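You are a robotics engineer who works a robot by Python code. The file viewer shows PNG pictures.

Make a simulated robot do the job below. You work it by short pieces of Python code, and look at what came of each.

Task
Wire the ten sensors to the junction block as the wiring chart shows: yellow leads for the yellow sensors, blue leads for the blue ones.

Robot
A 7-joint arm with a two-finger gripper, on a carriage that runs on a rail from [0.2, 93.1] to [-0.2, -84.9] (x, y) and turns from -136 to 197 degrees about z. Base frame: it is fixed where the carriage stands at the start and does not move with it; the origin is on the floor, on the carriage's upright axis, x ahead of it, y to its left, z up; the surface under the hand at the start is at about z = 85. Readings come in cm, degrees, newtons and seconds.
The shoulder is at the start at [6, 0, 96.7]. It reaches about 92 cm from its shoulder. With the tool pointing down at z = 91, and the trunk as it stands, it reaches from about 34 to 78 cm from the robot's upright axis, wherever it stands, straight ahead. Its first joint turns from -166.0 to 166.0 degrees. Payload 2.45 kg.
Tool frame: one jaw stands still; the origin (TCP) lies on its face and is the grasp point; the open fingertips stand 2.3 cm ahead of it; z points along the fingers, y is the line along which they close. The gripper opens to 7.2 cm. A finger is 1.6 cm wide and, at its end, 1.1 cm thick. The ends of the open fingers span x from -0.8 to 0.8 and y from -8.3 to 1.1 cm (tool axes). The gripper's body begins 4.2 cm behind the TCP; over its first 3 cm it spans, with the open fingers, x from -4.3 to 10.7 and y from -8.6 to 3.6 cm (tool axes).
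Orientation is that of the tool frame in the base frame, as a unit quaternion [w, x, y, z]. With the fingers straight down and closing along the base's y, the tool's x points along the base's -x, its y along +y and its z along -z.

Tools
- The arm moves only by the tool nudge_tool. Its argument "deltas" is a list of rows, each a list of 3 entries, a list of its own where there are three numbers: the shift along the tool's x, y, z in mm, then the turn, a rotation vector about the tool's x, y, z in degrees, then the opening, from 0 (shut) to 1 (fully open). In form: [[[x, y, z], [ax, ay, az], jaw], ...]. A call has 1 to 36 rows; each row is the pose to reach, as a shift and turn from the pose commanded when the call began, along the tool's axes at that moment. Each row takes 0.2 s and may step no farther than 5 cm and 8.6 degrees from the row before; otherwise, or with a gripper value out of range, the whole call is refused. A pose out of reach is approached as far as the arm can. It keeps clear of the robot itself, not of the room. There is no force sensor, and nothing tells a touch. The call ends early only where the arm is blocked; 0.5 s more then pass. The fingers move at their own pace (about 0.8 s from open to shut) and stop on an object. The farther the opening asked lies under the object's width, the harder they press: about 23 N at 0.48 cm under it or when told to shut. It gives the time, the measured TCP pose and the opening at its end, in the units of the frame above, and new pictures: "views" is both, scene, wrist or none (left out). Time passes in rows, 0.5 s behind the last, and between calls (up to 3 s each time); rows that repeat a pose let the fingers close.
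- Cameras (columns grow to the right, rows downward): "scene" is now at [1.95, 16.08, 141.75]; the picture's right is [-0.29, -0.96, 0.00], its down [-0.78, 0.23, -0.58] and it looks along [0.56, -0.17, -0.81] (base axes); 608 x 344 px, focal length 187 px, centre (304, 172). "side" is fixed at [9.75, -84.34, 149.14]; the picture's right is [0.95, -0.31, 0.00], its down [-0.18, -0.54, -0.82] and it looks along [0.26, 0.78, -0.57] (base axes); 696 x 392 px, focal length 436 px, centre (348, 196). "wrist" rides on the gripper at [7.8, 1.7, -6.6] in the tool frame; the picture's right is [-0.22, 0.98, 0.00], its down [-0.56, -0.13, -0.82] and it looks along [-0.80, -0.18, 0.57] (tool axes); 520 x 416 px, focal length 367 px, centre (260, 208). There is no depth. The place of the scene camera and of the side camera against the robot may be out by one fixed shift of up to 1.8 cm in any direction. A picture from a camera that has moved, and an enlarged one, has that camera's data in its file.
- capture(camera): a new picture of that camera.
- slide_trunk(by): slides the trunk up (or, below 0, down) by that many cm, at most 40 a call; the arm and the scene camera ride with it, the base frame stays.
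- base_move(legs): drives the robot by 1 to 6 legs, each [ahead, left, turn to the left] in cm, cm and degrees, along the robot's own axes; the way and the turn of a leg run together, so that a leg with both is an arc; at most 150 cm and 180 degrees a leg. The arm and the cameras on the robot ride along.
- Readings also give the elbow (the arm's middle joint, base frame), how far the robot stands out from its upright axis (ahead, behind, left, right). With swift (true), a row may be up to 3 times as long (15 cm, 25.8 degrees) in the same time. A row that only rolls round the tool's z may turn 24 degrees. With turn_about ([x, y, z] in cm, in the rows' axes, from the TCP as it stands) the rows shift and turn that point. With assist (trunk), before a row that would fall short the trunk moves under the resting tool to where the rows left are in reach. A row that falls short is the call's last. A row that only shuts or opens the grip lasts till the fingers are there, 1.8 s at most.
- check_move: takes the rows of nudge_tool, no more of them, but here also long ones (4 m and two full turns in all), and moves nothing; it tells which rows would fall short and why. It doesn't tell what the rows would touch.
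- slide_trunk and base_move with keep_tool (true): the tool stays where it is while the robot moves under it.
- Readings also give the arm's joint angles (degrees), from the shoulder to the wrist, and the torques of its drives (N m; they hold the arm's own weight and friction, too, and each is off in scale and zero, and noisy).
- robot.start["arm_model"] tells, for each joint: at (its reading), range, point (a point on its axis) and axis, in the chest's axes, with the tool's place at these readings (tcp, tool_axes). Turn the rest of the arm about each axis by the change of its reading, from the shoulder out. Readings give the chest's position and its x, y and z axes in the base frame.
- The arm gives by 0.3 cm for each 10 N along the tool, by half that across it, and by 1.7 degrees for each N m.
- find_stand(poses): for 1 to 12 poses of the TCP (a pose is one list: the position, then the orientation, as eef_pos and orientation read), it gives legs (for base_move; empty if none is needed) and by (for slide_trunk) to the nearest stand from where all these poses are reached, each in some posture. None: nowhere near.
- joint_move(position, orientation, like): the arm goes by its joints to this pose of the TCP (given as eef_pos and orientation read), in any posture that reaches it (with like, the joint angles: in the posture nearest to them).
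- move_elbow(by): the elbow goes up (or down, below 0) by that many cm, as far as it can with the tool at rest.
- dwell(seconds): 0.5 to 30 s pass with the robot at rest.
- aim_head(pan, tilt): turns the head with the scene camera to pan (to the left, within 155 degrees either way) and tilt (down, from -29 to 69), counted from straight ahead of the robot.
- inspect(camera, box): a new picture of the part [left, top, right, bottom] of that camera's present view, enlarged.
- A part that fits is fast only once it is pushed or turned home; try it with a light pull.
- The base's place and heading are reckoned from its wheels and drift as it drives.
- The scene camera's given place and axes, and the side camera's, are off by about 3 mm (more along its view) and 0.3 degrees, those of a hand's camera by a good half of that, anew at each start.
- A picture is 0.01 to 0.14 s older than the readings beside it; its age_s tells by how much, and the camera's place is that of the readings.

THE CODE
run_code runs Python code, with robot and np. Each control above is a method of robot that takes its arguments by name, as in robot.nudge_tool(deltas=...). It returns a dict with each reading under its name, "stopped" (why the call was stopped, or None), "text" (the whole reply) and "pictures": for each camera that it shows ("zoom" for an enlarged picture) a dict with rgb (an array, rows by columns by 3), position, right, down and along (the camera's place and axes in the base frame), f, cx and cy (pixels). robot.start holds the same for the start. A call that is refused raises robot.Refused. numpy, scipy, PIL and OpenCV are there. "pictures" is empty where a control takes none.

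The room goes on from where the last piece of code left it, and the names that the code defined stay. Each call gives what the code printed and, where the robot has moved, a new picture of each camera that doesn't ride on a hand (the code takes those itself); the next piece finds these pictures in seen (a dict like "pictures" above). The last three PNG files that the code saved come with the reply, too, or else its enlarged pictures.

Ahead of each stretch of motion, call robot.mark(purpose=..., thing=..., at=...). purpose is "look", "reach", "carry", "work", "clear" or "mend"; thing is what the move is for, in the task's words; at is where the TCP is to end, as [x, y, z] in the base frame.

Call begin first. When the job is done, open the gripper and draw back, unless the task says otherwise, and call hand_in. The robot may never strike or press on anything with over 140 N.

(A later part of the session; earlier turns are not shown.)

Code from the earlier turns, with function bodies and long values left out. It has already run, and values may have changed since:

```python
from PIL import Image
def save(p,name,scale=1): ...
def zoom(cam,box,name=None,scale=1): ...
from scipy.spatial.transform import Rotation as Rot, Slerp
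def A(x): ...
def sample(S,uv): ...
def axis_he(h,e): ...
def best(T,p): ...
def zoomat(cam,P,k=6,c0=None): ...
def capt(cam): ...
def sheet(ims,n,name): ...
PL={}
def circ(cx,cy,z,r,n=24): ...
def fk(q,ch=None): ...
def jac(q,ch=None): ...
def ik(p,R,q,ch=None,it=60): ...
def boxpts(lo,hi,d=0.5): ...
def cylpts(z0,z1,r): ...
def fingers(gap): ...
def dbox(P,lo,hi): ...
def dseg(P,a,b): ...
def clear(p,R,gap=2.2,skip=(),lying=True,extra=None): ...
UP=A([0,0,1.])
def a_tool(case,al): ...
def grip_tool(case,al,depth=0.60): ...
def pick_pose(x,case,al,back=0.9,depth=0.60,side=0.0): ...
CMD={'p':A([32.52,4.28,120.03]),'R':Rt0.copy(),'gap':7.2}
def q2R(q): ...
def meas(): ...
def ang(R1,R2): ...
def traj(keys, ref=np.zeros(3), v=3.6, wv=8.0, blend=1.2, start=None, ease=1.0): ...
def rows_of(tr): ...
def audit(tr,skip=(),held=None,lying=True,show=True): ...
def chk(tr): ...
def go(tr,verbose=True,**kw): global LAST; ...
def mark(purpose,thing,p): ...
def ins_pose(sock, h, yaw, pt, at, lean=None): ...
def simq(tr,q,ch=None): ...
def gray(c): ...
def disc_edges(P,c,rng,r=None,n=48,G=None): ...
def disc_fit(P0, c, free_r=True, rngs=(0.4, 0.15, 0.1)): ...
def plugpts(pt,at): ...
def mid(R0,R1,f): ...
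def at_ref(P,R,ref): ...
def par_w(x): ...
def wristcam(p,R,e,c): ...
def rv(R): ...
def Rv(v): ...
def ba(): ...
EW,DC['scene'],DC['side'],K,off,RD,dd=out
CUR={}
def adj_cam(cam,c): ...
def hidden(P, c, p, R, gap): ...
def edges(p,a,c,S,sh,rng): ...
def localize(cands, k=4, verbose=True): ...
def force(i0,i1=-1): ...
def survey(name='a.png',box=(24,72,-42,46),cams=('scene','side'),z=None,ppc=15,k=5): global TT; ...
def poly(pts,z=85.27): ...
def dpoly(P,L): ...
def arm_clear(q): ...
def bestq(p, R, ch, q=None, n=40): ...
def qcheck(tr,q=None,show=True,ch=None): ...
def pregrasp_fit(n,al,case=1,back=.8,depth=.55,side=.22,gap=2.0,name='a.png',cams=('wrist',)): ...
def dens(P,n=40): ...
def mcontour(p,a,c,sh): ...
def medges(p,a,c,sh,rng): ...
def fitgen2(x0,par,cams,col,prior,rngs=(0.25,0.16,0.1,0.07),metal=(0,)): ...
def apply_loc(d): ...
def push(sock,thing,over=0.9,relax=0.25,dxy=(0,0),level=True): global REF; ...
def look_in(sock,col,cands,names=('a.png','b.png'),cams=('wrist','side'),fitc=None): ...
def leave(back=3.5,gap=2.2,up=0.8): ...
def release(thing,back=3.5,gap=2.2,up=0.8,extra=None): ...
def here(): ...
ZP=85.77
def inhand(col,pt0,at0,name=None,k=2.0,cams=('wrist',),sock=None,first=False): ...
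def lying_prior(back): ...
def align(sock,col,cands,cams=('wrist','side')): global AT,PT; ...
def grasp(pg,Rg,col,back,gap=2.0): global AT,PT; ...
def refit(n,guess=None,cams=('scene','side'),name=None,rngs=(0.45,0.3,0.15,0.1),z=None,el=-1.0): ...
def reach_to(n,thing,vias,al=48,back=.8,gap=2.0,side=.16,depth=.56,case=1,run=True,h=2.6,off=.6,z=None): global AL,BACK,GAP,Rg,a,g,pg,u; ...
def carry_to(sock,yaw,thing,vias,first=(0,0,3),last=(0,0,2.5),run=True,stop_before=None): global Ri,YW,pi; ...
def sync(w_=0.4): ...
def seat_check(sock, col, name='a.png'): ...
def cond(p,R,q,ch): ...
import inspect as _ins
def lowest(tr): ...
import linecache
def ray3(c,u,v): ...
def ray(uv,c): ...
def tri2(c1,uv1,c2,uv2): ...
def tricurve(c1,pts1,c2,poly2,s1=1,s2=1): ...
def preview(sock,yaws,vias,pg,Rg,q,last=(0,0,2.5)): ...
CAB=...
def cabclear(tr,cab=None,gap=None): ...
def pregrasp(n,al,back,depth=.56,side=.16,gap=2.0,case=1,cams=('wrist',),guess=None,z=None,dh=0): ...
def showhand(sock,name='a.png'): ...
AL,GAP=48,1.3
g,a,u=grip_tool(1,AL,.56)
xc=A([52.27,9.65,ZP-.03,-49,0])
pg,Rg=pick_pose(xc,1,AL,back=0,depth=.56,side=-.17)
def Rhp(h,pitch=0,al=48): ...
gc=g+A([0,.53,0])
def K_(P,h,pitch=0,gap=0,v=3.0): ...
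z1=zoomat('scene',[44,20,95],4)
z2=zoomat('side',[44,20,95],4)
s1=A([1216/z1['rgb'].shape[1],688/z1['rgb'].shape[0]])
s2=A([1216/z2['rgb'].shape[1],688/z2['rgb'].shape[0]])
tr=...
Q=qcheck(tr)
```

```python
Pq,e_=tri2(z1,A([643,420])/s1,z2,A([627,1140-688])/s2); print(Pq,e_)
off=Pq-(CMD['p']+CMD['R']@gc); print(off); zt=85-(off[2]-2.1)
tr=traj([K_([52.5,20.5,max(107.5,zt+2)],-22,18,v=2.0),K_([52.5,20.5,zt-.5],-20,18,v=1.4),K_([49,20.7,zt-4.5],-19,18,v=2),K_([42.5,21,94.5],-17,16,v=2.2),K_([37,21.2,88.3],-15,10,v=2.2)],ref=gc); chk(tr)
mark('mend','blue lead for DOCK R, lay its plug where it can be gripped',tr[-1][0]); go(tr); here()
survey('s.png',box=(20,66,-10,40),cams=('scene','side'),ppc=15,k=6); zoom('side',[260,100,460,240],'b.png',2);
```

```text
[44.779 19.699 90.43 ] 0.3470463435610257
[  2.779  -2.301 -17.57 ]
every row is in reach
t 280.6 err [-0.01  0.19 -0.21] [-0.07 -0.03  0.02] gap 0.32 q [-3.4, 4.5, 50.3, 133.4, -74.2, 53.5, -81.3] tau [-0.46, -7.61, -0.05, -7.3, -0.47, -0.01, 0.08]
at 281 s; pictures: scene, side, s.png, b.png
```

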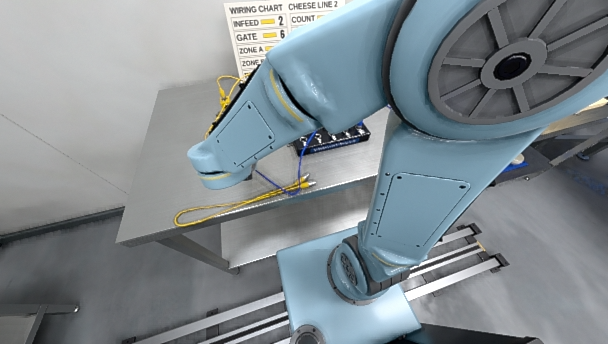

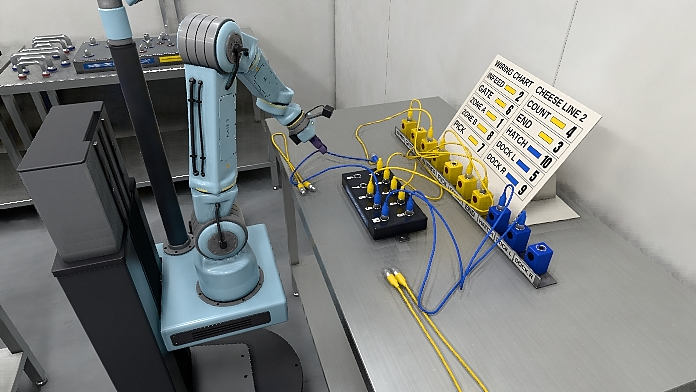

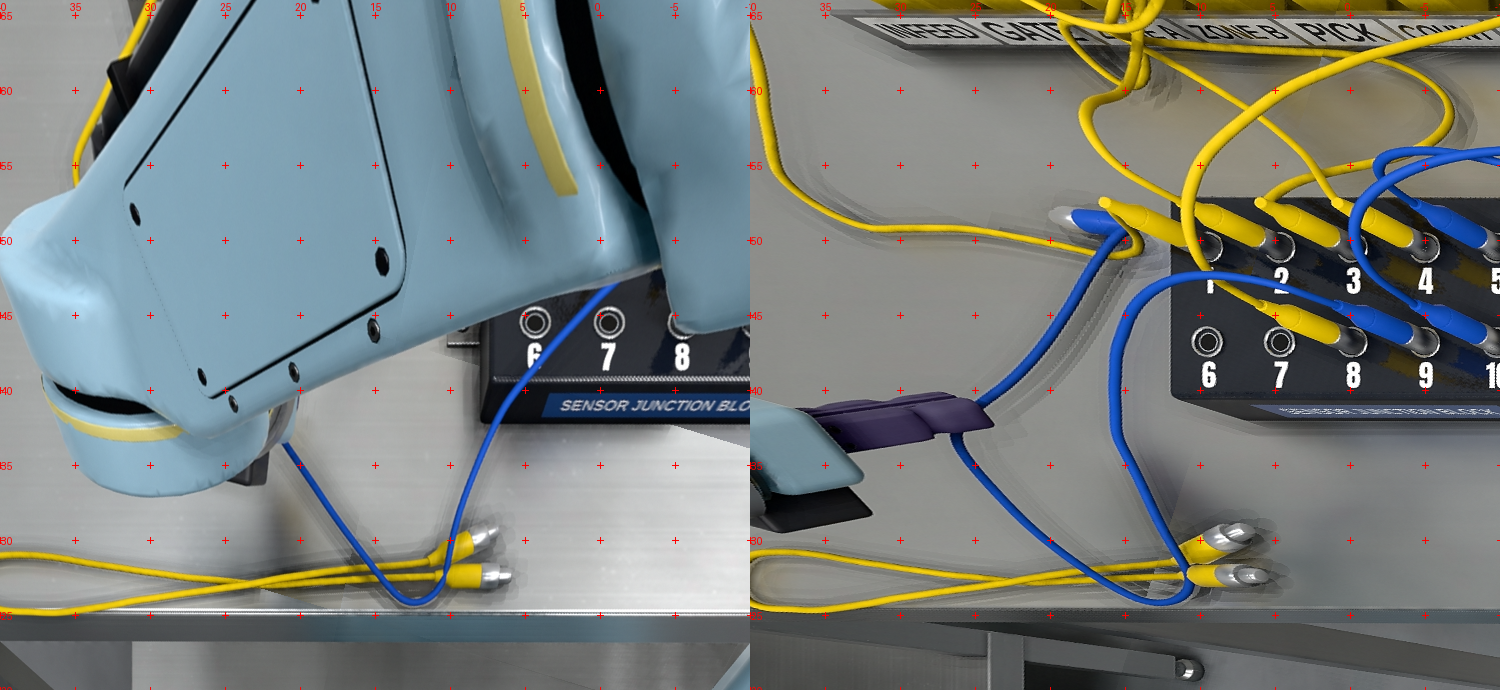

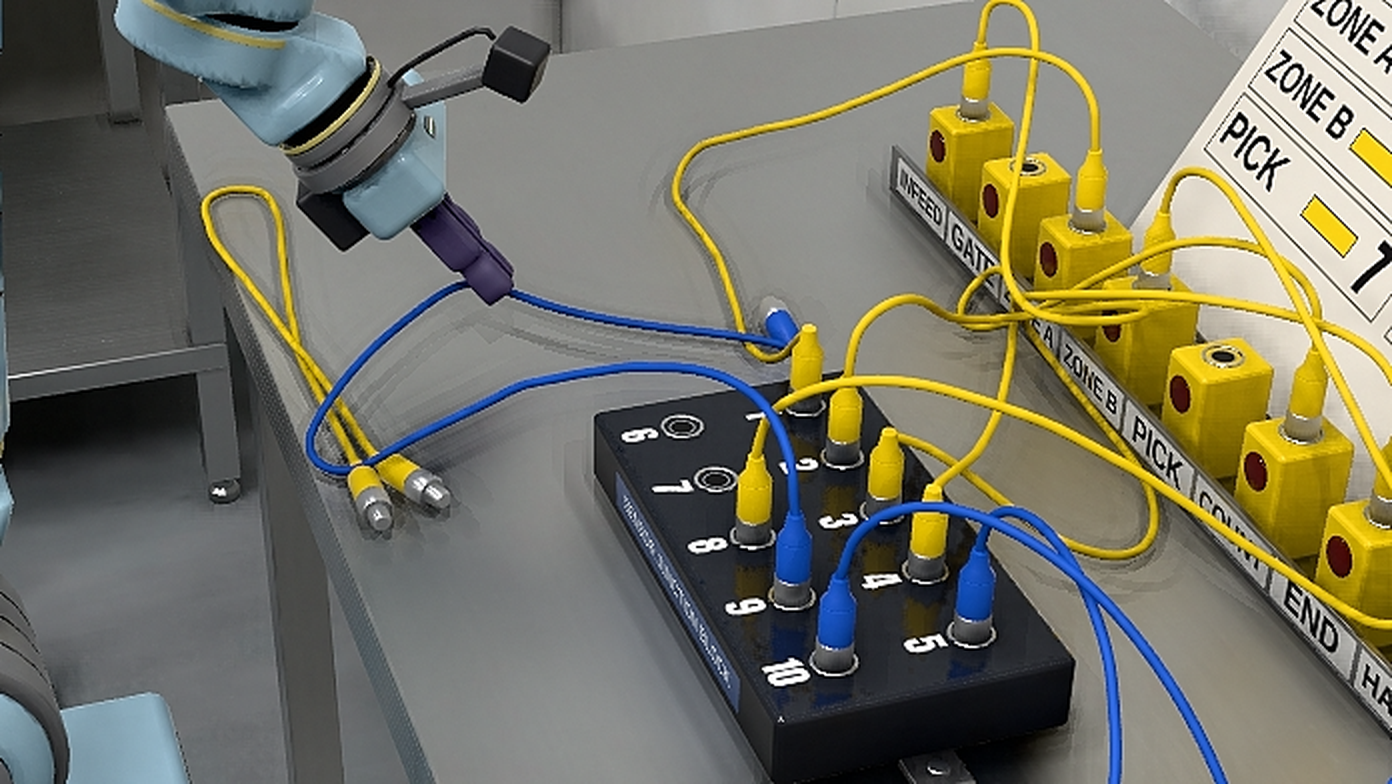

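```python
sync(); p0,R0=CMD['p'].copy(),CMD['R'].copy()
k1=K_([37.5,21.3,87.2],-15,8,0,1.0); k2=K_([39,21.5,95],-25,14,2.0,2.4)
tr=traj([k1],ref=gc,blend=.5)+[(k1[0],k1[1],1.4)]+traj([(k1[0]+k1[1][:,1]*.3+UP*1.5,k1[1],1.6,1.2),k2],start=(k1[0],k1[1],1.4),ref=gc,blend=.7)
audit(tr,skip=('L3a','L5a','L5b')); mark('clear','blue lead for DOCK R',tr[-1][0]); go(tr); here(); sync()
survey('s.png',box=(20,66,-10,40),cams=('scene','side'),ppc=15,k=6); zoom('side',[260,100,460,240],'b.png',2); save(capt('wrist'),'a.png',2)
```

```text
10 rows, max step [2.1 3.7] {'body': (4.66, 'table', 2), 'cam': (12.98, 'table', 2), 'wrist': (7.94, 'table', 2), 'fing': (11.73, 'block', 5)}
t 283.4 err [-0.15 -0.01 -0.08] [-0.09 -0.06 -0.04] gap 2.0 q [-1.6, 2.3, 48.4, 119.4, -60.6, 67.2, -100.6] tau [-0.58, -7.48, -0.21, -7.97, -0.66, -0.4, 0.12]
at 283 s; pictures: scene, side, s.png, b.png, a.png
```

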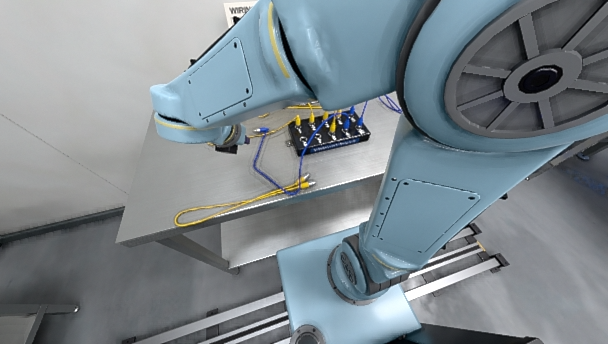

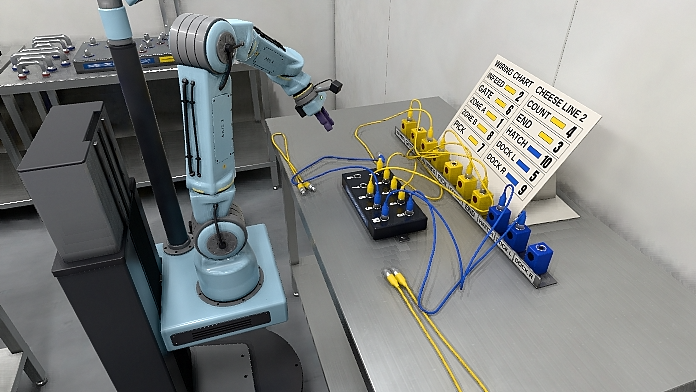

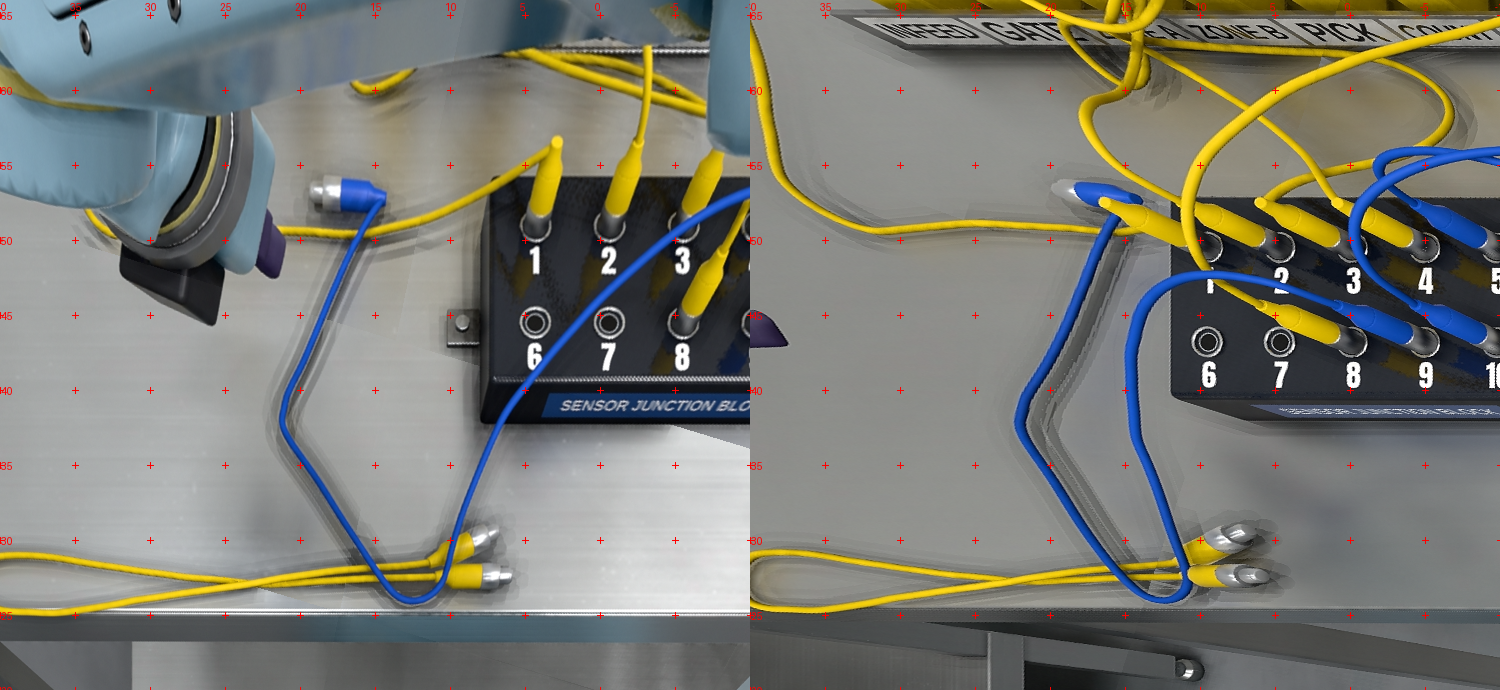

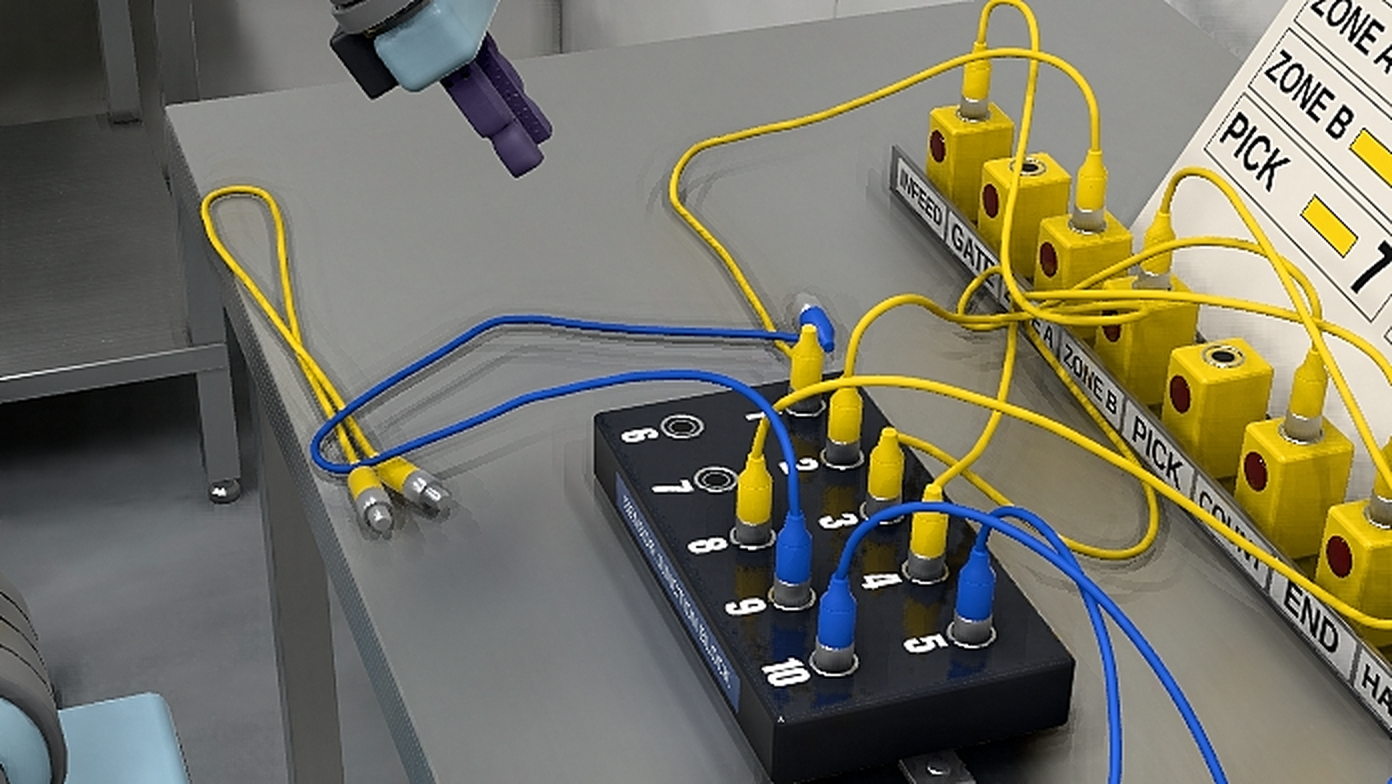

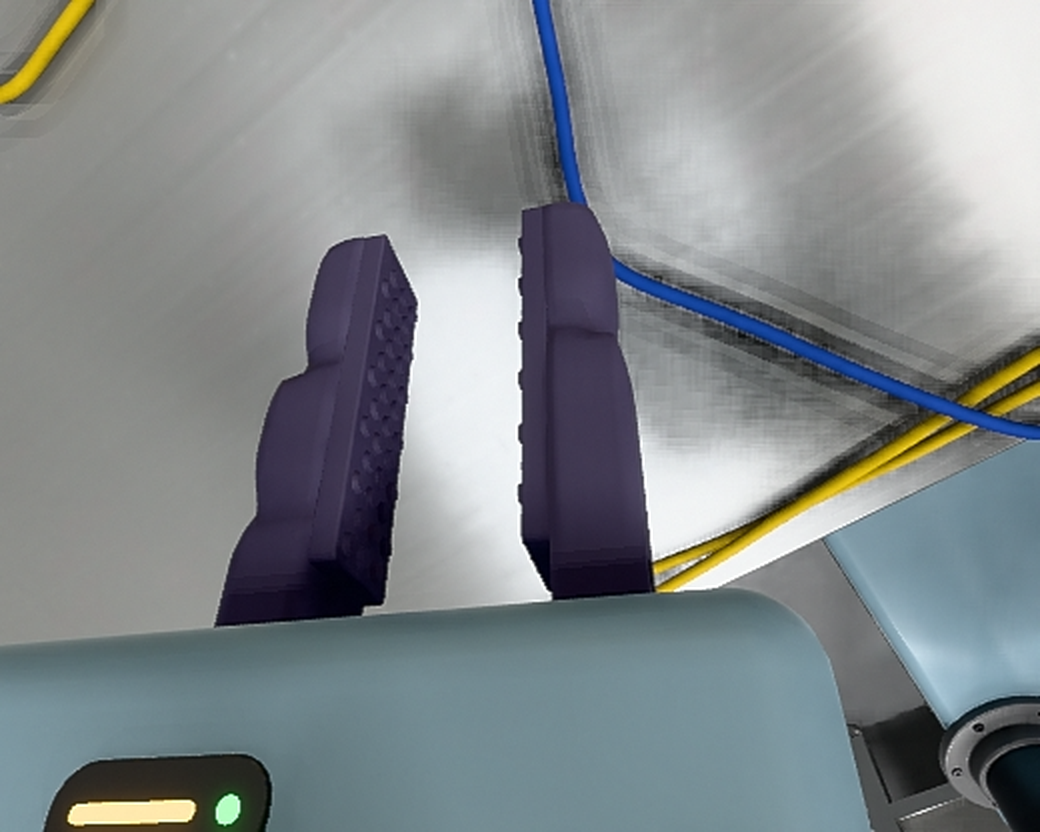

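```python
refit('L3a',(53.1,17.4,85),cams=('scene','side'),name='a.png')
refit('L5a',(29.7,8.7,-65),cams=('scene','side')); refit('L5b',(27.6,7.9,-90),cams=('scene','side'))
x=PL['L3a'][0]
for al in (48,52,56):
    p_,R_=pick_pose(x,1,al,back=.65,depth=.56,side=.25); print(al,clear(p_,R_,1.85,skip=('L3a',)))
CAB['L4']=A([[47.6,5.3,92.6],[48.5,7.3,90.3],[49.3,9,88.6],[50.2,12,86.6],[50.6,16,85.3],[50.7,25,85.3]]); CAB.pop('L3')
AL,BACK,GAP=52,.65,1.85; g,a,u=grip_tool(1,AL,.56); pg,Rg=pick_pose(x,1,AL,back=BACK,depth=.56,side=.25); pre=pg+UP*2.6+Rg[:,1]*.3
def Kg(P,h,pitch,gap,v=3.6): R=Rhp(h,pitch); return (A(P)-R@g,R,gap,v)
tr=traj([Kg([46,21,100],-105,30,GAP),Kg([51,20,100],-185,32,GAP),Kg([53,18,95],-262,10,GAP),(pre,Rg,GAP,2.2)],ref=g); audit(tr); Q=qcheck(tr); chk(tr); print(Q[::4,:7].round()); cabclear(tr[-10:]+[(pg,Rg,GAP)])
preview(K['S'][9],(-40,-25,-10),[([50,14,101],.1),([42,-5,106],.4),([50,-28,105],.8),([63,-34,101],.98)],pg,Rg,Q[-1,:7])
```

```text
L3a [53.014 17.229 85.77  83.929 -1.   ] [47, 34] 0.18 moved [ -6.342  20.509 249.588]
L5a [ 29.806   8.711  85.77  -62.187  -1.   ] [42, 34] 0.51 moved [-6.118 -2.742  2.547]
L5b [ 27.604   7.971  85.77  -87.848  -1.   ] [45, 33] 0.46 moved [-4.534 -3.173 -5.615]
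48 {'body': (0.63, 'block'), 'cam': (8.45, 'block'), 'wrist': (1.27, '1'), 'fing': (4.26, 'block')}
52 {'body': (0.54, 'block'), 'cam': (7.84, 'block'), 'wrist': (0.83, '1'), 'fing': (4.0, 'block')}
56 {'body': (0.48, 'block'), 'cam': (7.24, 'block'), 'wrist': (0.47, '1'), 'fing': (3.79, 'block')}
36 rows, max step [2.2 7.9] {'body': (1.68, 'block', 35), 'cam': (9.44, '1', 35), 'wrist': (2.58, '1', 35), 'fing': (1.39, 'L3a', 35)}
end q [  8.  24.  12. 108.  42.  66.  42.] margin [156.  87.  99.  28. 100.  40.  72.] dq [2. 2. 2. 5. 9. 6. 7.] ikerr 0.01 min|q6| 66.0 arm clear 9.0 elbow [ 26.  -2. 120.]
would fall short: row 25, 26, 27, 28, 29, 30, 31, 32, 33, 34, 35, 36 (row 25: joint 7 at its end (1 is at the shoulder); short by 0.2 cm and 103.0 degrees; another posture of the arm reaches the last pose; with assist the robot looks for a place from which the rows are in reach)
[[  -2.    3.   48.  119.  -61.   68. -100.]
 [  -4.   11.   46.  106.  -64.   90.  -88.]
 [  -7.   18.   41.   92.  -63.  108.  -77.]
 [  -8.   23.   35.   80.  -60.  120.  -60.]
 [  -8.   26.   30.   74.  -55.  124.  -37.]
 [  -7.   28.   26.   71.  -44.  121.   -9.]
 [  -3.   27.   21.   75.  -24.  110.   17.]
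 [  -0.   25.   15.   85.   -1.   94.   40.]
 [   4.   23.   11.  100.   26.   74.   50.]]
[(np.float64(10.3), 'body-L4'), (np.float64(9.7), 'body-L4'), (np.float64(9.3), 'body-L4'), (np.float64(8.5), 'body-INF'), (np.float64(7.6), 'body-INF'), (np.float64(6.1), 'body-INF'), (np.float64(3.8), 'body-INF'), (np.float64(1.4), 'body-INF'), (np.float64(-0.2), 'body-INF'), (np.float64(-0.1), 'body-INF'), (np.float64(-0.1), 'wrist-INF')]
yaw -40 28 {'body': (1.92, 'DOCK L'), 'cam': (5.02, 'S7'), 'wrist': (5.49, 'DOCK L'), 'fing': (0.83, 'S9')}
end q [ 25.  32.  -4.  76. -20.  41.   8.] margin [136.  84. 134.  36. 119.  65. 121.] dq [2. 4. 2. 3. 6. 6. 6.] ikerr 0.0 min|q6| 41.0 arm clear 6.7 elbow [ 28. -11. 117.]
yaw -25 28 {'body': (3.24, 'DOCK L'), 'cam': (7.01, 'S8'), 'wrist': (6.51, 'DOCK L'), 'fing': (0.83, 'S9')}
end q [ 31.  31.   0.  77.  -4.  39. -19.] margin [132.  84. 134.  36. 119.  65. 123.] dq [2. 4. 2. 3. 6. 6. 6.] ikerr 0.0 min|q6| 39.0 arm clear 6.7 elbow [ 27. -13. 117.]
yaw -10 28 {'body': (4.38, 'DOCK L'), 'cam': (8.3, 'table'), 'wrist': (7.64, 'DOCK L'), 'fing': (0.83, 'S9')}
end q [ 36.  32.   4.  75.   8.  45. -47.] margin [128.  84. 134.  36. 119.  64. 125.] dq [2. 4. 2. 3. 5. 5. 8.] ikerr 0.0 min|q6| 45.0 arm clear 6.7 elbow [ 26. -15. 117.]
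at 283 s; pictures: scene, side, a.png
```

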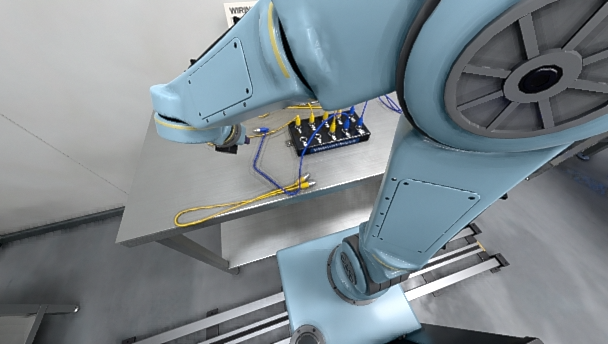

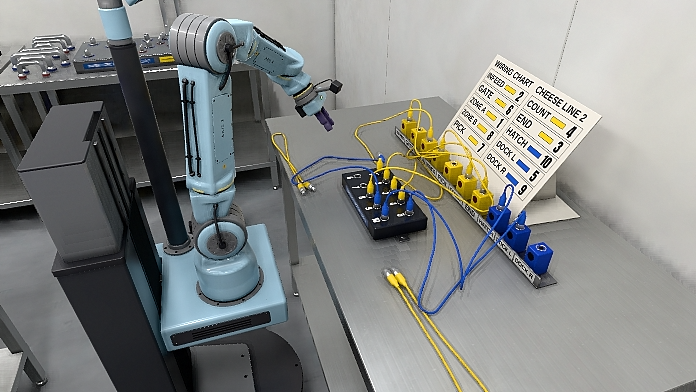

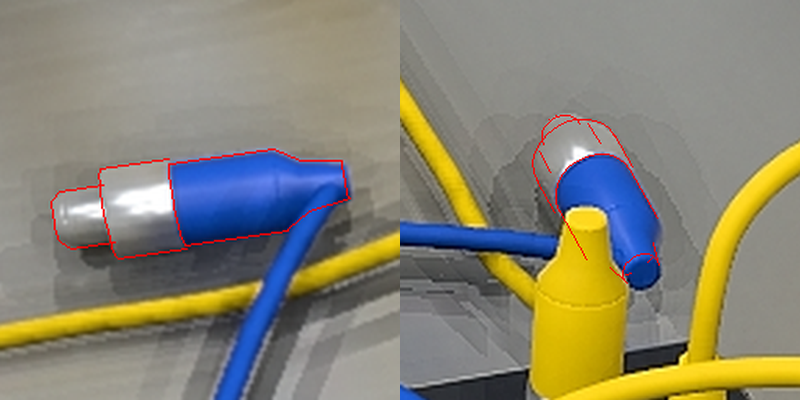

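```python
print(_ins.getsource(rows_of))
def pose_dh(x,al,back,side,dh):
    x2=x.copy(); x2[2]=ZP; x2[3]+=dh; x2[:2]=(x[:3]-axis_he(x[3],0)*back+axis_he(x2[3],0)*back)[:2]
    return pick_pose(x2,1,al,back=back,depth=.56,side=side)
for al in (42,45,48):
    for dh in (0,6,10):
        p_,R_=pose_dh(x,al,.65,.25,dh); print(al,dh,clear(p_,R_,1.85,skip=('L3a',)))
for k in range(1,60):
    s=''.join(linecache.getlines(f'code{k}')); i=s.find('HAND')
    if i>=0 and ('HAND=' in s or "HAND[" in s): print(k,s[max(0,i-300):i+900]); 
```

```text
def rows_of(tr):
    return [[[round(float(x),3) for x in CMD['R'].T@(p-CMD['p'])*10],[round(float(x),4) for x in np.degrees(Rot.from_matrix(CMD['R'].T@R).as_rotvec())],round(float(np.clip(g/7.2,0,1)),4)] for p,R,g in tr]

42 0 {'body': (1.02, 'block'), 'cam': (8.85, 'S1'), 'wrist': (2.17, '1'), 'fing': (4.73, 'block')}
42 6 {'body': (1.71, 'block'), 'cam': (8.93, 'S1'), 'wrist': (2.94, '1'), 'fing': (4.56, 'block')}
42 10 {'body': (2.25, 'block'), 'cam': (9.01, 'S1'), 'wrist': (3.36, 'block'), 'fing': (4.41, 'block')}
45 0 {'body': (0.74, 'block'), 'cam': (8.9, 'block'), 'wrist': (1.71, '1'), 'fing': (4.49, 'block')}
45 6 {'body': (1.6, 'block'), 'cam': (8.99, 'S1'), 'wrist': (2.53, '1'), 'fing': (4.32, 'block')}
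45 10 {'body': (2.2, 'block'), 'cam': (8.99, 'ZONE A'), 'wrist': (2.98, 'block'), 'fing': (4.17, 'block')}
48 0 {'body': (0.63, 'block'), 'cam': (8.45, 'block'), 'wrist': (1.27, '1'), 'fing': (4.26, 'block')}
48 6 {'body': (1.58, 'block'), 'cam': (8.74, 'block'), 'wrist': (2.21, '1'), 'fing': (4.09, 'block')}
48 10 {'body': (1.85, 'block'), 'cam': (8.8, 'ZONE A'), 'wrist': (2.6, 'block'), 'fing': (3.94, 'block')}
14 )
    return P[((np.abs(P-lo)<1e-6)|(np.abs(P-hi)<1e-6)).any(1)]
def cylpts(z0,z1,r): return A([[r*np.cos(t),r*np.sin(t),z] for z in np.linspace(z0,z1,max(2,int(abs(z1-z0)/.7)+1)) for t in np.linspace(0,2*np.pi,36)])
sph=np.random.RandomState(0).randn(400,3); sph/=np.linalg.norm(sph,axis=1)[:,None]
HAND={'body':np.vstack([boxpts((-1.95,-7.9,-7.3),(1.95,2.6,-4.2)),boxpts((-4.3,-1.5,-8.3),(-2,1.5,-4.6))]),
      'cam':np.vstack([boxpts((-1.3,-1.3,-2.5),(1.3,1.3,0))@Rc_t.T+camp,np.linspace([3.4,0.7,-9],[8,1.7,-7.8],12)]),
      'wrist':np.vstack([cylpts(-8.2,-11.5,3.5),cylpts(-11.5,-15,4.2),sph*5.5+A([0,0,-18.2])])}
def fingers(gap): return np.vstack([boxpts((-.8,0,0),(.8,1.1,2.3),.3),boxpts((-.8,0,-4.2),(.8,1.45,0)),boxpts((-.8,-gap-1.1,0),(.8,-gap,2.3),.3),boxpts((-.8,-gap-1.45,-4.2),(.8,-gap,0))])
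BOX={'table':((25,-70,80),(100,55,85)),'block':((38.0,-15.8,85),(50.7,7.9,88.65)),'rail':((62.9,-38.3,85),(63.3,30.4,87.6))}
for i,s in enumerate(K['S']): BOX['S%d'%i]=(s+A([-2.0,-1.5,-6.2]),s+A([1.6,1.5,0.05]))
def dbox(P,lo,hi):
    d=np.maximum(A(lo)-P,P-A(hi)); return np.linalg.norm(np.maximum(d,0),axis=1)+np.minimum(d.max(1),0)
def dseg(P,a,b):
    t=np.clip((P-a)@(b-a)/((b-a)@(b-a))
at 283 s; pictures: none, as the robot has not moved
```

```python
def rows_of(tr):
    out=[]; prev=np.zeros(3)
    for p,R,g_ in tr:
        rv=np.degrees(Rot.from_matrix(CMD['R'].T@R).as_rotvec()); n=np.linalg.norm(rv)
        if n>1e-6:
            alt=rv*(n-360)/n
            if np.linalg.norm(alt-prev)<np.linalg.norm(rv-prev): rv=alt
        prev=rv
        out.append([[round(float(x),3) for x in CMD['R'].T@(p-CMD['p'])*10],[round(float(x),4) for x in rv],round(float(np.clip(g_/7.2,0,1)),4)])
    return out
AL,BACK,GAP=46,.65,2.0; g,a,u=grip_tool(1,AL,.56); pg,Rg=pose_dh(x,AL,BACK,.28,7); pre=pg+UP*2.6+Rg[:,1]*.3
tr=traj([Kg([46,21,100],-105,28,GAP),Kg([51,20.5,99.5],-185,28,GAP),Kg([53,19,95],-255,8,GAP),(pre,Rg,GAP,2.2)],ref=g,wv=8.3); audit(tr); Q=qcheck(tr); r=chk(tr)
rv=A([r_[1] for r_ in rows_of(tr)]); print(len(tr),np.linalg.norm(np.diff(rv,axis=0),axis=1).max())
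```

```text
34 rows, max step [2.2 8.3] {'body': (2.83, 'block', 33), 'cam': (9.71, 'ZONE A', 33), 'wrist': (4.48, '1', 33), 'fing': (1.43, 'L3a', 33)}
end q [  3.  25.   8. 103.  31.  71.  44.] margin [154.  87.  99.  28.  99.  34.  72.] dq [1. 2. 2. 4. 7. 7. 8.] ikerr 0.0 min|q6| 68.0 arm clear 9.3 elbow [ 27.  -1. 120.]
every row is in reach
34 9.098817678138197
at 283 s; pictures: scene, side
```

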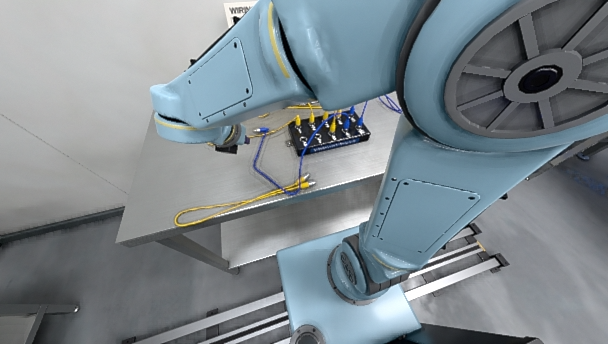

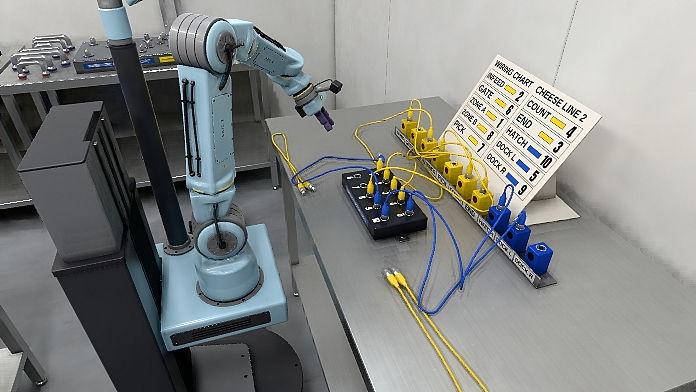

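```python
import inspect as _insp
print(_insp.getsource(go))
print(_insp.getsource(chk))
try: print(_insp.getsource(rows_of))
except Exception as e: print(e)
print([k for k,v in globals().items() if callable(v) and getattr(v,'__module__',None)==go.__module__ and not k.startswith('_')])
survey('a.png',box=(24,72,-44,50),ppc=12)
```

```text
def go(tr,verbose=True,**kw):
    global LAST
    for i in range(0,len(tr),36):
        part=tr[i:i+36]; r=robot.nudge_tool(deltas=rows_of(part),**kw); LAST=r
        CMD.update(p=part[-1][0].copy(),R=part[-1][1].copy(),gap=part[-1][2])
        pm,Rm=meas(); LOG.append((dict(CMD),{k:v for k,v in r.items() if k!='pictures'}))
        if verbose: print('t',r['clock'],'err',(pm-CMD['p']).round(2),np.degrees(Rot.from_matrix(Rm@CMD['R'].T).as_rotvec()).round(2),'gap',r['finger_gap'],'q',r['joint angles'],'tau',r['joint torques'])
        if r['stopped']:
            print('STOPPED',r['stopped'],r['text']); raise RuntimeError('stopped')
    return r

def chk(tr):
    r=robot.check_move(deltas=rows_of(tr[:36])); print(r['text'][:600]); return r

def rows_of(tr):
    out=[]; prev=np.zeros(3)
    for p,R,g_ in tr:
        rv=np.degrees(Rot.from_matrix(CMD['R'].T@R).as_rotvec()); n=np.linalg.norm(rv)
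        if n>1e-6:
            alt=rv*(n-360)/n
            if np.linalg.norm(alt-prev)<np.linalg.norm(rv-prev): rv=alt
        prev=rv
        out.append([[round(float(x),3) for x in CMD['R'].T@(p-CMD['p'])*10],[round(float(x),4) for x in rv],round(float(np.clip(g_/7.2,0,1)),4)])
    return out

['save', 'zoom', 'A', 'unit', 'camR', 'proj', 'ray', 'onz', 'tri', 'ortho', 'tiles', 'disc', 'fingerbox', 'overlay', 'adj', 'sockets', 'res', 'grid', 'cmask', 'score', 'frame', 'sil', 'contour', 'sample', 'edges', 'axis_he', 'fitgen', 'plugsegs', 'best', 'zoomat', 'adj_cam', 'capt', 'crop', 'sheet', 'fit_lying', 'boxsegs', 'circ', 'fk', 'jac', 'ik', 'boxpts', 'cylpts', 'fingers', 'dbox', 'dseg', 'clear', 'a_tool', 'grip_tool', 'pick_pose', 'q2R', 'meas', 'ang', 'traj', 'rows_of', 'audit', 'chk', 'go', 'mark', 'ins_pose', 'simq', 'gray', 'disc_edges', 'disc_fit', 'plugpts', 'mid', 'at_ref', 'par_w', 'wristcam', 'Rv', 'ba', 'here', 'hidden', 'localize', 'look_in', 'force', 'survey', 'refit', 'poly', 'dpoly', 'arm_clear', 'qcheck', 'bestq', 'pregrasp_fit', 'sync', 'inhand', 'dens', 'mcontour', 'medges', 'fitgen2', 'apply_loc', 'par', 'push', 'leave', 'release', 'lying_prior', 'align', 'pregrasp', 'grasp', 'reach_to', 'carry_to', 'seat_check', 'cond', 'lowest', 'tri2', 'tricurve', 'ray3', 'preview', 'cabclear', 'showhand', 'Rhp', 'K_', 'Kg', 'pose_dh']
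at 283 s; pictures: a.png
```

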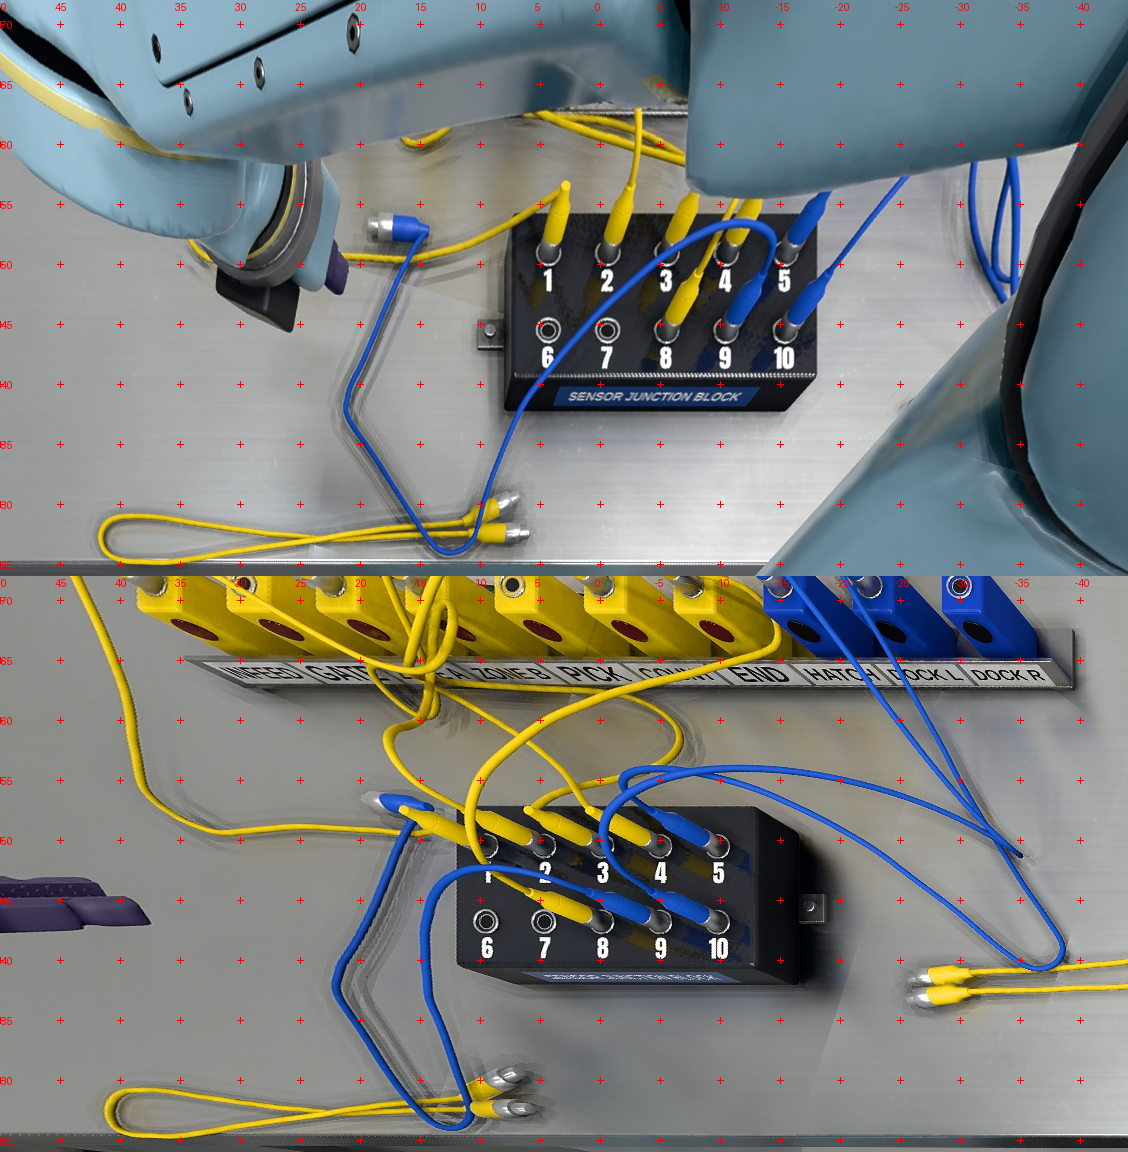

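```python
print(audit(tr)); Q=qcheck(tr); r=chk(tr)
print(lowest(tr))
for p_,R_,g_ in tr[::3]: print((p_+R_@g).round(1), R_[:,2].round(2))
print(CAB.keys())
```

```text
34 rows, max step [2.2 8.3] {'body': (2.83, 'block', 33), 'cam': (9.71, 'ZONE A', 33), 'wrist': (4.48, '1', 33), 'fing': (1.43, 'L3a', 33)}
{'body': (2.83, 'block', 33), 'cam': (9.71, 'ZONE A', 33), 'wrist': (4.48, '1', 33), 'fing': (1.43, 'L3a', 33)}
end q [  3.  25.   8. 103.  31.  71.  44.] margin [154.  87.  99.  28.  99.  34.  72.] dq [1. 2. 2. 4. 7. 7. 8.] ikerr 0.0 min|q6| 68.0 arm clear 9.3 elbow [ 27.  -1. 120.]
every row is in reach
0  body[32. 23. 98.] cam[ 40.  17. 106.] wrist[ 31.  25. 102.] fing[38. 20. 94.]
1  body[33. 24. 99.] cam[ 40.  17. 106.] wrist[ 32.  25. 102.] fing[39. 20. 95.]
2  body[34. 24. 99.] cam[ 40.  16. 107.] wrist[ 34.  26. 103.] fing[39. 21. 95.]
3  body[ 35.  25. 100.] cam[ 41.  16. 107.] wrist[ 35.  27. 104.] fing[40. 21. 96.]
4  body[ 36.  26. 101.] cam[ 41.  16. 107.] wrist[ 37.  27. 104.] fing[40. 21. 96.]
5  body[ 38.  26. 101.] cam[ 41.  16. 108.] wrist[ 38.  28. 105.] fing[41. 21. 97.]
6  body[ 39.  27. 102.] cam[ 41.  16. 108.] wrist[ 40.  28. 106.] fing[41. 21. 97.]
7  body[ 41.  27. 103.] cam[ 41.  16. 109.] wrist[ 41.  28. 106.] fing[42. 21. 98.]
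8  body[ 42.  27. 103.] cam[ 41.  16. 109.] wrist[ 43.  28. 107.] fing[43. 21. 98.]
9  body[ 44.  27. 104.] cam[ 41.  16. 109.] wrist[ 45.  28. 108.] fing[44. 22. 99.]
10  body[ 45.  27. 105.] cam[ 41.  17. 110.] wrist[ 47.  27. 108.] fing[44. 22. 99.]
11  body[ 47.  27. 105.] cam[ 41.  17. 110.] wrist[ 48.  27. 108.] fing[45. 22. 99.]
12  body[ 51.  26. 105.] cam[ 41.  18. 110.] wrist[ 49.  27. 108.] fing[47. 21. 99.]
13  body[ 52.  25. 105.] cam[ 41.  19. 110.] wrist[ 51.  26. 108.] fing[47. 21. 99.]
14  body[ 53.  24. 105.] cam[ 41.  20. 110.] wrist[ 52.  26. 108.] fing[48. 21. 99.]
15  body[ 54.  23. 105.] cam[ 42.  21. 110.] wrist[ 53.  25. 108.] fing[48. 21. 99.]
16  body[ 55.  23. 104.] cam[ 42.  22. 110.] wrist[ 54.  24. 108.] fing[49. 21. 99.]
17  body[ 55.  22. 104.] cam[ 43.  23. 110.] wrist[ 55.  23. 108.] fing[50. 21. 99.]
18  body[ 56.  21. 104.] cam[ 44.  23. 110.] wrist[ 56.  23. 108.] fing[50. 21. 99.]
19  body[ 57.  20. 104.] cam[ 45.  24. 109.] wrist[ 57.  21. 108.] fing[51. 18. 99.]
20  body[ 57.  19. 104.] cam[ 46.  25. 109.] wrist[ 58.  20. 108.] fing[51. 18. 99.]
21  body[ 57.  18. 103.] cam[ 47.  25. 109.] wrist[ 58.  19. 107.] fing[51. 18. 98.]
22  body[ 57.  17. 103.] cam[ 49.  25. 109.] wrist[ 58.  17. 106.] fing[51. 18. 98.]
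23  body[ 57.  16. 102.] cam[ 50.  25. 109.] wrist[ 58.  16. 105.] fing[51. 18. 97.]
24  body[ 56.  15. 101.] cam[ 51.  25. 108.] wrist[ 58.  15. 105.] fing[51. 18. 97.]
25  body[ 56.  14. 100.] cam[ 52.  24. 108.] wrist[ 58.  14. 104.] fing[51. 18. 96.]
26  body[56. 13. 99.] cam[ 55.  17. 107.] wrist[ 57.  13. 103.] fing[51. 18. 96.]
27  body[55. 13. 99.] cam[ 55.  17. 107.] wrist[ 57.  12. 102.] fing[51. 18. 95.]
28  body[54. 12. 98.] cam[ 55.  16. 106.] wrist[ 56.  11. 101.] fing[51. 18. 95.]
29  body[54. 11. 96.] cam[ 55.  15. 105.] wrist[55. 10. 99.] fing[51. 18. 93.]
30  body[54. 11. 94.] cam[ 55.  14. 103.] wrist[55.  9. 97.] fing[51. 18. 91.]
31  body[53. 10. 92.] cam[ 55.  12. 100.] wrist[54.  8. 95.] fing[51. 17. 89.]
32  body[53.  9. 90.] cam[55. 12. 99.] wrist[54.  7. 93.] fing[51. 17. 88.]
33  body[53.  9. 90.] cam[55. 11. 99.] wrist[55.  7. 93.] fing[54. 17. 88.]
None
[39.3 22.  95. ] [ 0.5  -0.24 -0.83]
[41.1 21.7 96.4] [ 0.36 -0.35 -0.86]
[43.2 21.4 97.9] [ 0.17 -0.4  -0.9 ]
[45.3 21.1 99.5] [-0.03 -0.36 -0.93]
[47.  20.9 99.9] [-0.18 -0.29 -0.94]
[48.6 20.7 99.7] [-0.28 -0.19 -0.94]
[50.1 20.6 99.6] [-0.34 -0.05 -0.94]
[51.3 20.3 98.8] [-0.37  0.13 -0.92]
[52.  19.8 97.3] [-0.35  0.35 -0.87]
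[52.7 19.3 95.8] [-0.25  0.55 -0.8 ]
[53.2 17.9 92. ] [-0.1   0.67 -0.73]
[53.5 16.6 88.4] [-0.01  0.72 -0.69]
dict_keys(['L4', 'INF', 'CNT'])
at 283 s; pictures: scene, side
```

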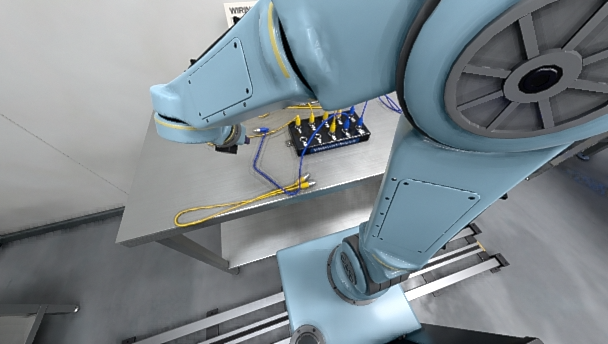

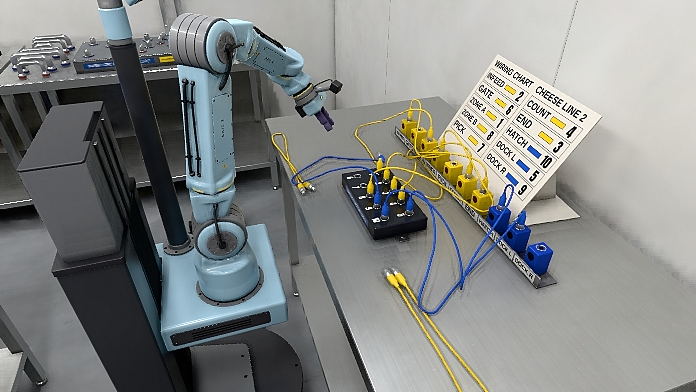

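```python
mark('reach','blue lead for DOCK R, second plug',pg)
try:
    go(tr)
    pg,Rg=pregrasp('L3a',AL,BACK,side=.28,gap=2.0,dh=7)
except robot.Refused as e:
    print('refused',e)
```

```text
t 290.7 err [ 0.1   0.04 -0.04] [-0.23 -0.2  -0.05] gap 2.0 q [4.0, 25.3, 9.4, 103.5, 30.8, 70.6, 44.2] tau [-0.61, -18.7, 0.41, -7.23, 0.66, 0.45, 0.06]
reading-cmd [0.021 0.072 0.031]
L3a [53.151 17.19  85.77  83.905 -1.   ] [28, 36] 0.3 moved [ 0.137 -0.039 -0.024]
to go [-0.186 -0.117 -2.631] turn 0.0 {'body': (1.9, 'block'), 'cam': (8.8, 'ZONE A'), 'wrist': (2.69, 'block'), 'fing': (4.16, 'block')}
at 291 s; pictures: scene, side, a.png
```

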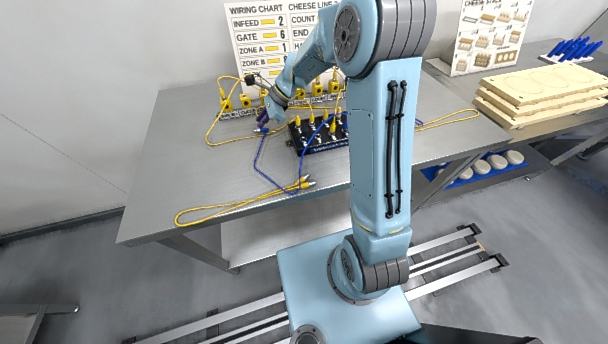

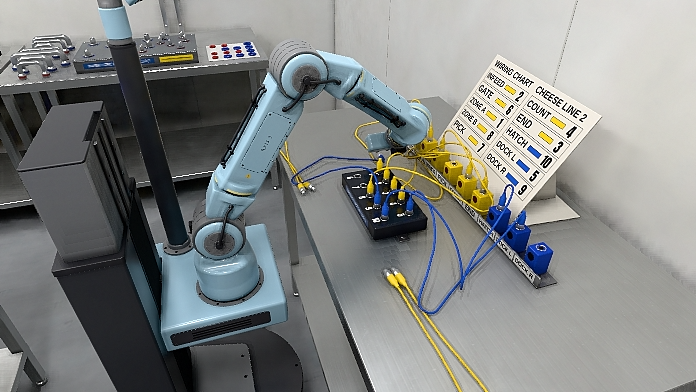

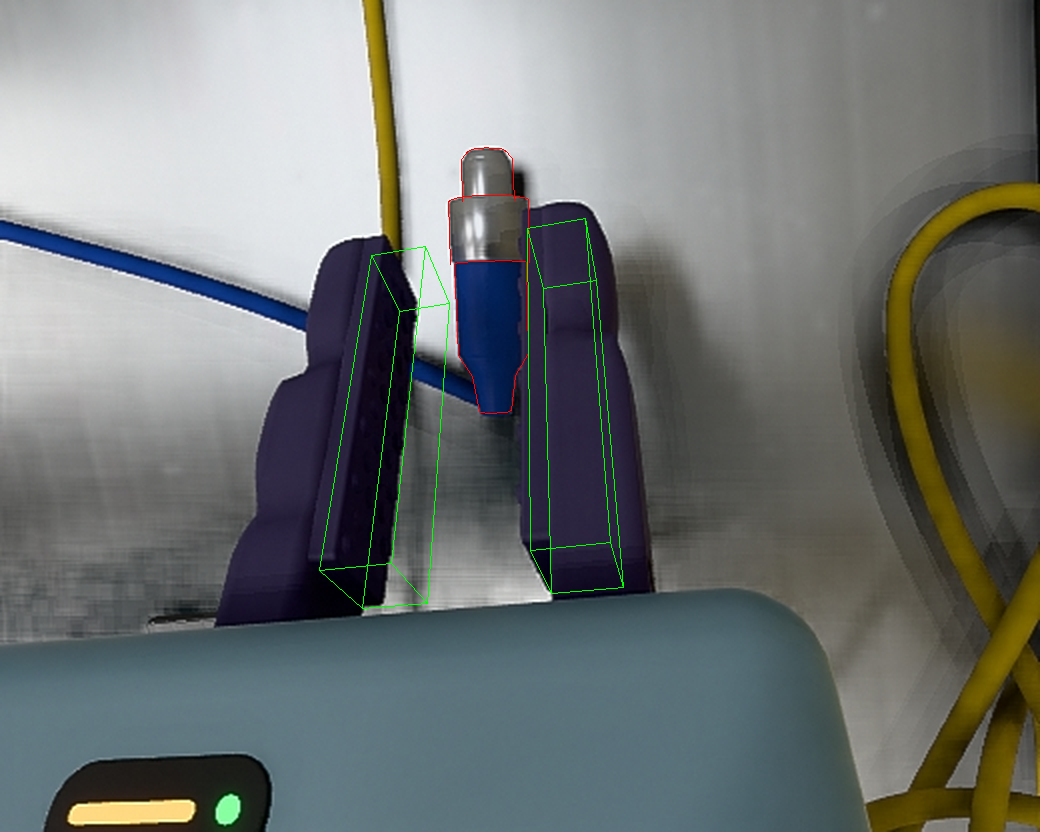

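```python
grasp(pg,Rg,'b',BACK)
```

```text
t 292.2 err [-0.2  0.   0.1] [-0.12 -0.09 -0.06] gap 1.36 q [4.3, 27.1, 9.5, 105.7, 33.2, 67.6, 41.7] tau [-0.5, -18.66, 0.48, -7.33, 0.64, 0.52, 0.11]
reading-cmd [-0.117  0.002  0.101]
in hand [-0.029 -0.662  2.445] axial,depth,lat [-0.004  0.022 -0.047] tilt [-0.534  0.067] [28, 36] 0.56
at 292 s; pictures: scene, side, a.png
```

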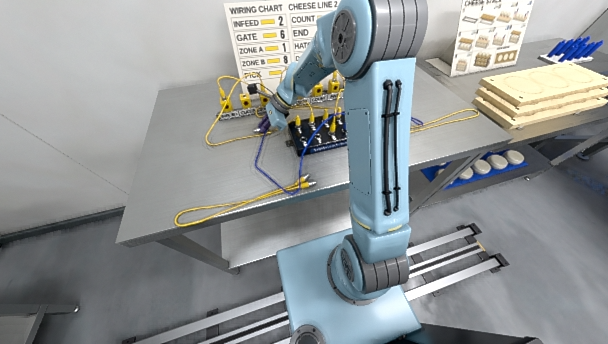

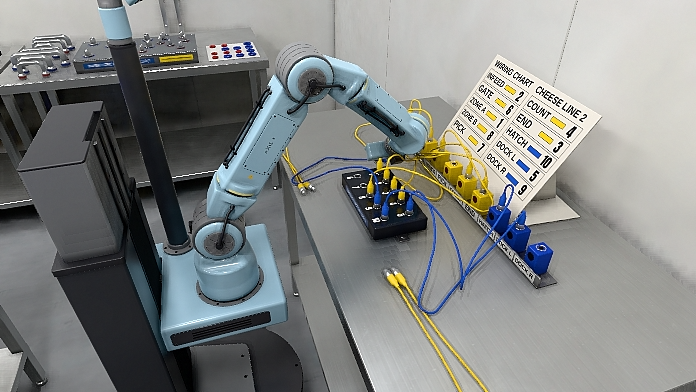

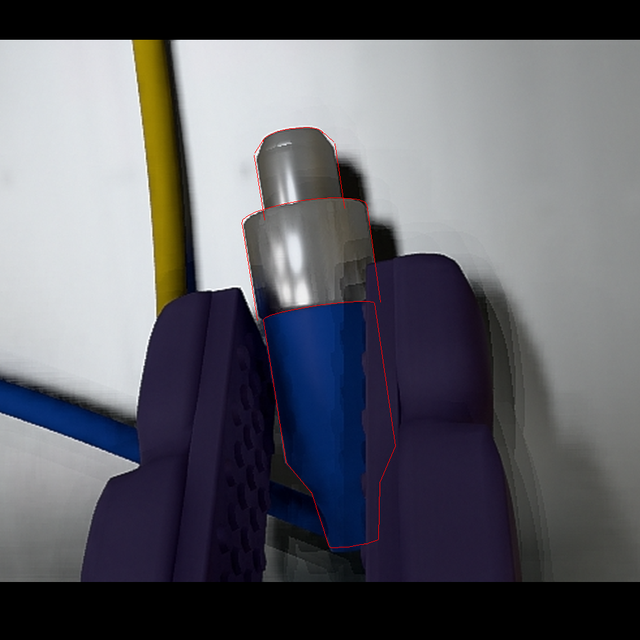

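```python
PL.pop('L3a')
zoom('side',[340,100,500,240],'a.png',2)
zoom('scene',[220,60,360,180],'b.png',2)
cw=capt('wrist'); save(cw['rgb'],'c.png') if False else None
from PIL import Image
Image.fromarray(cw['rgb']).resize((1040,832)).save('c.png')
```

```text
at 292 s; pictures: a.png, b.png, c.png
```

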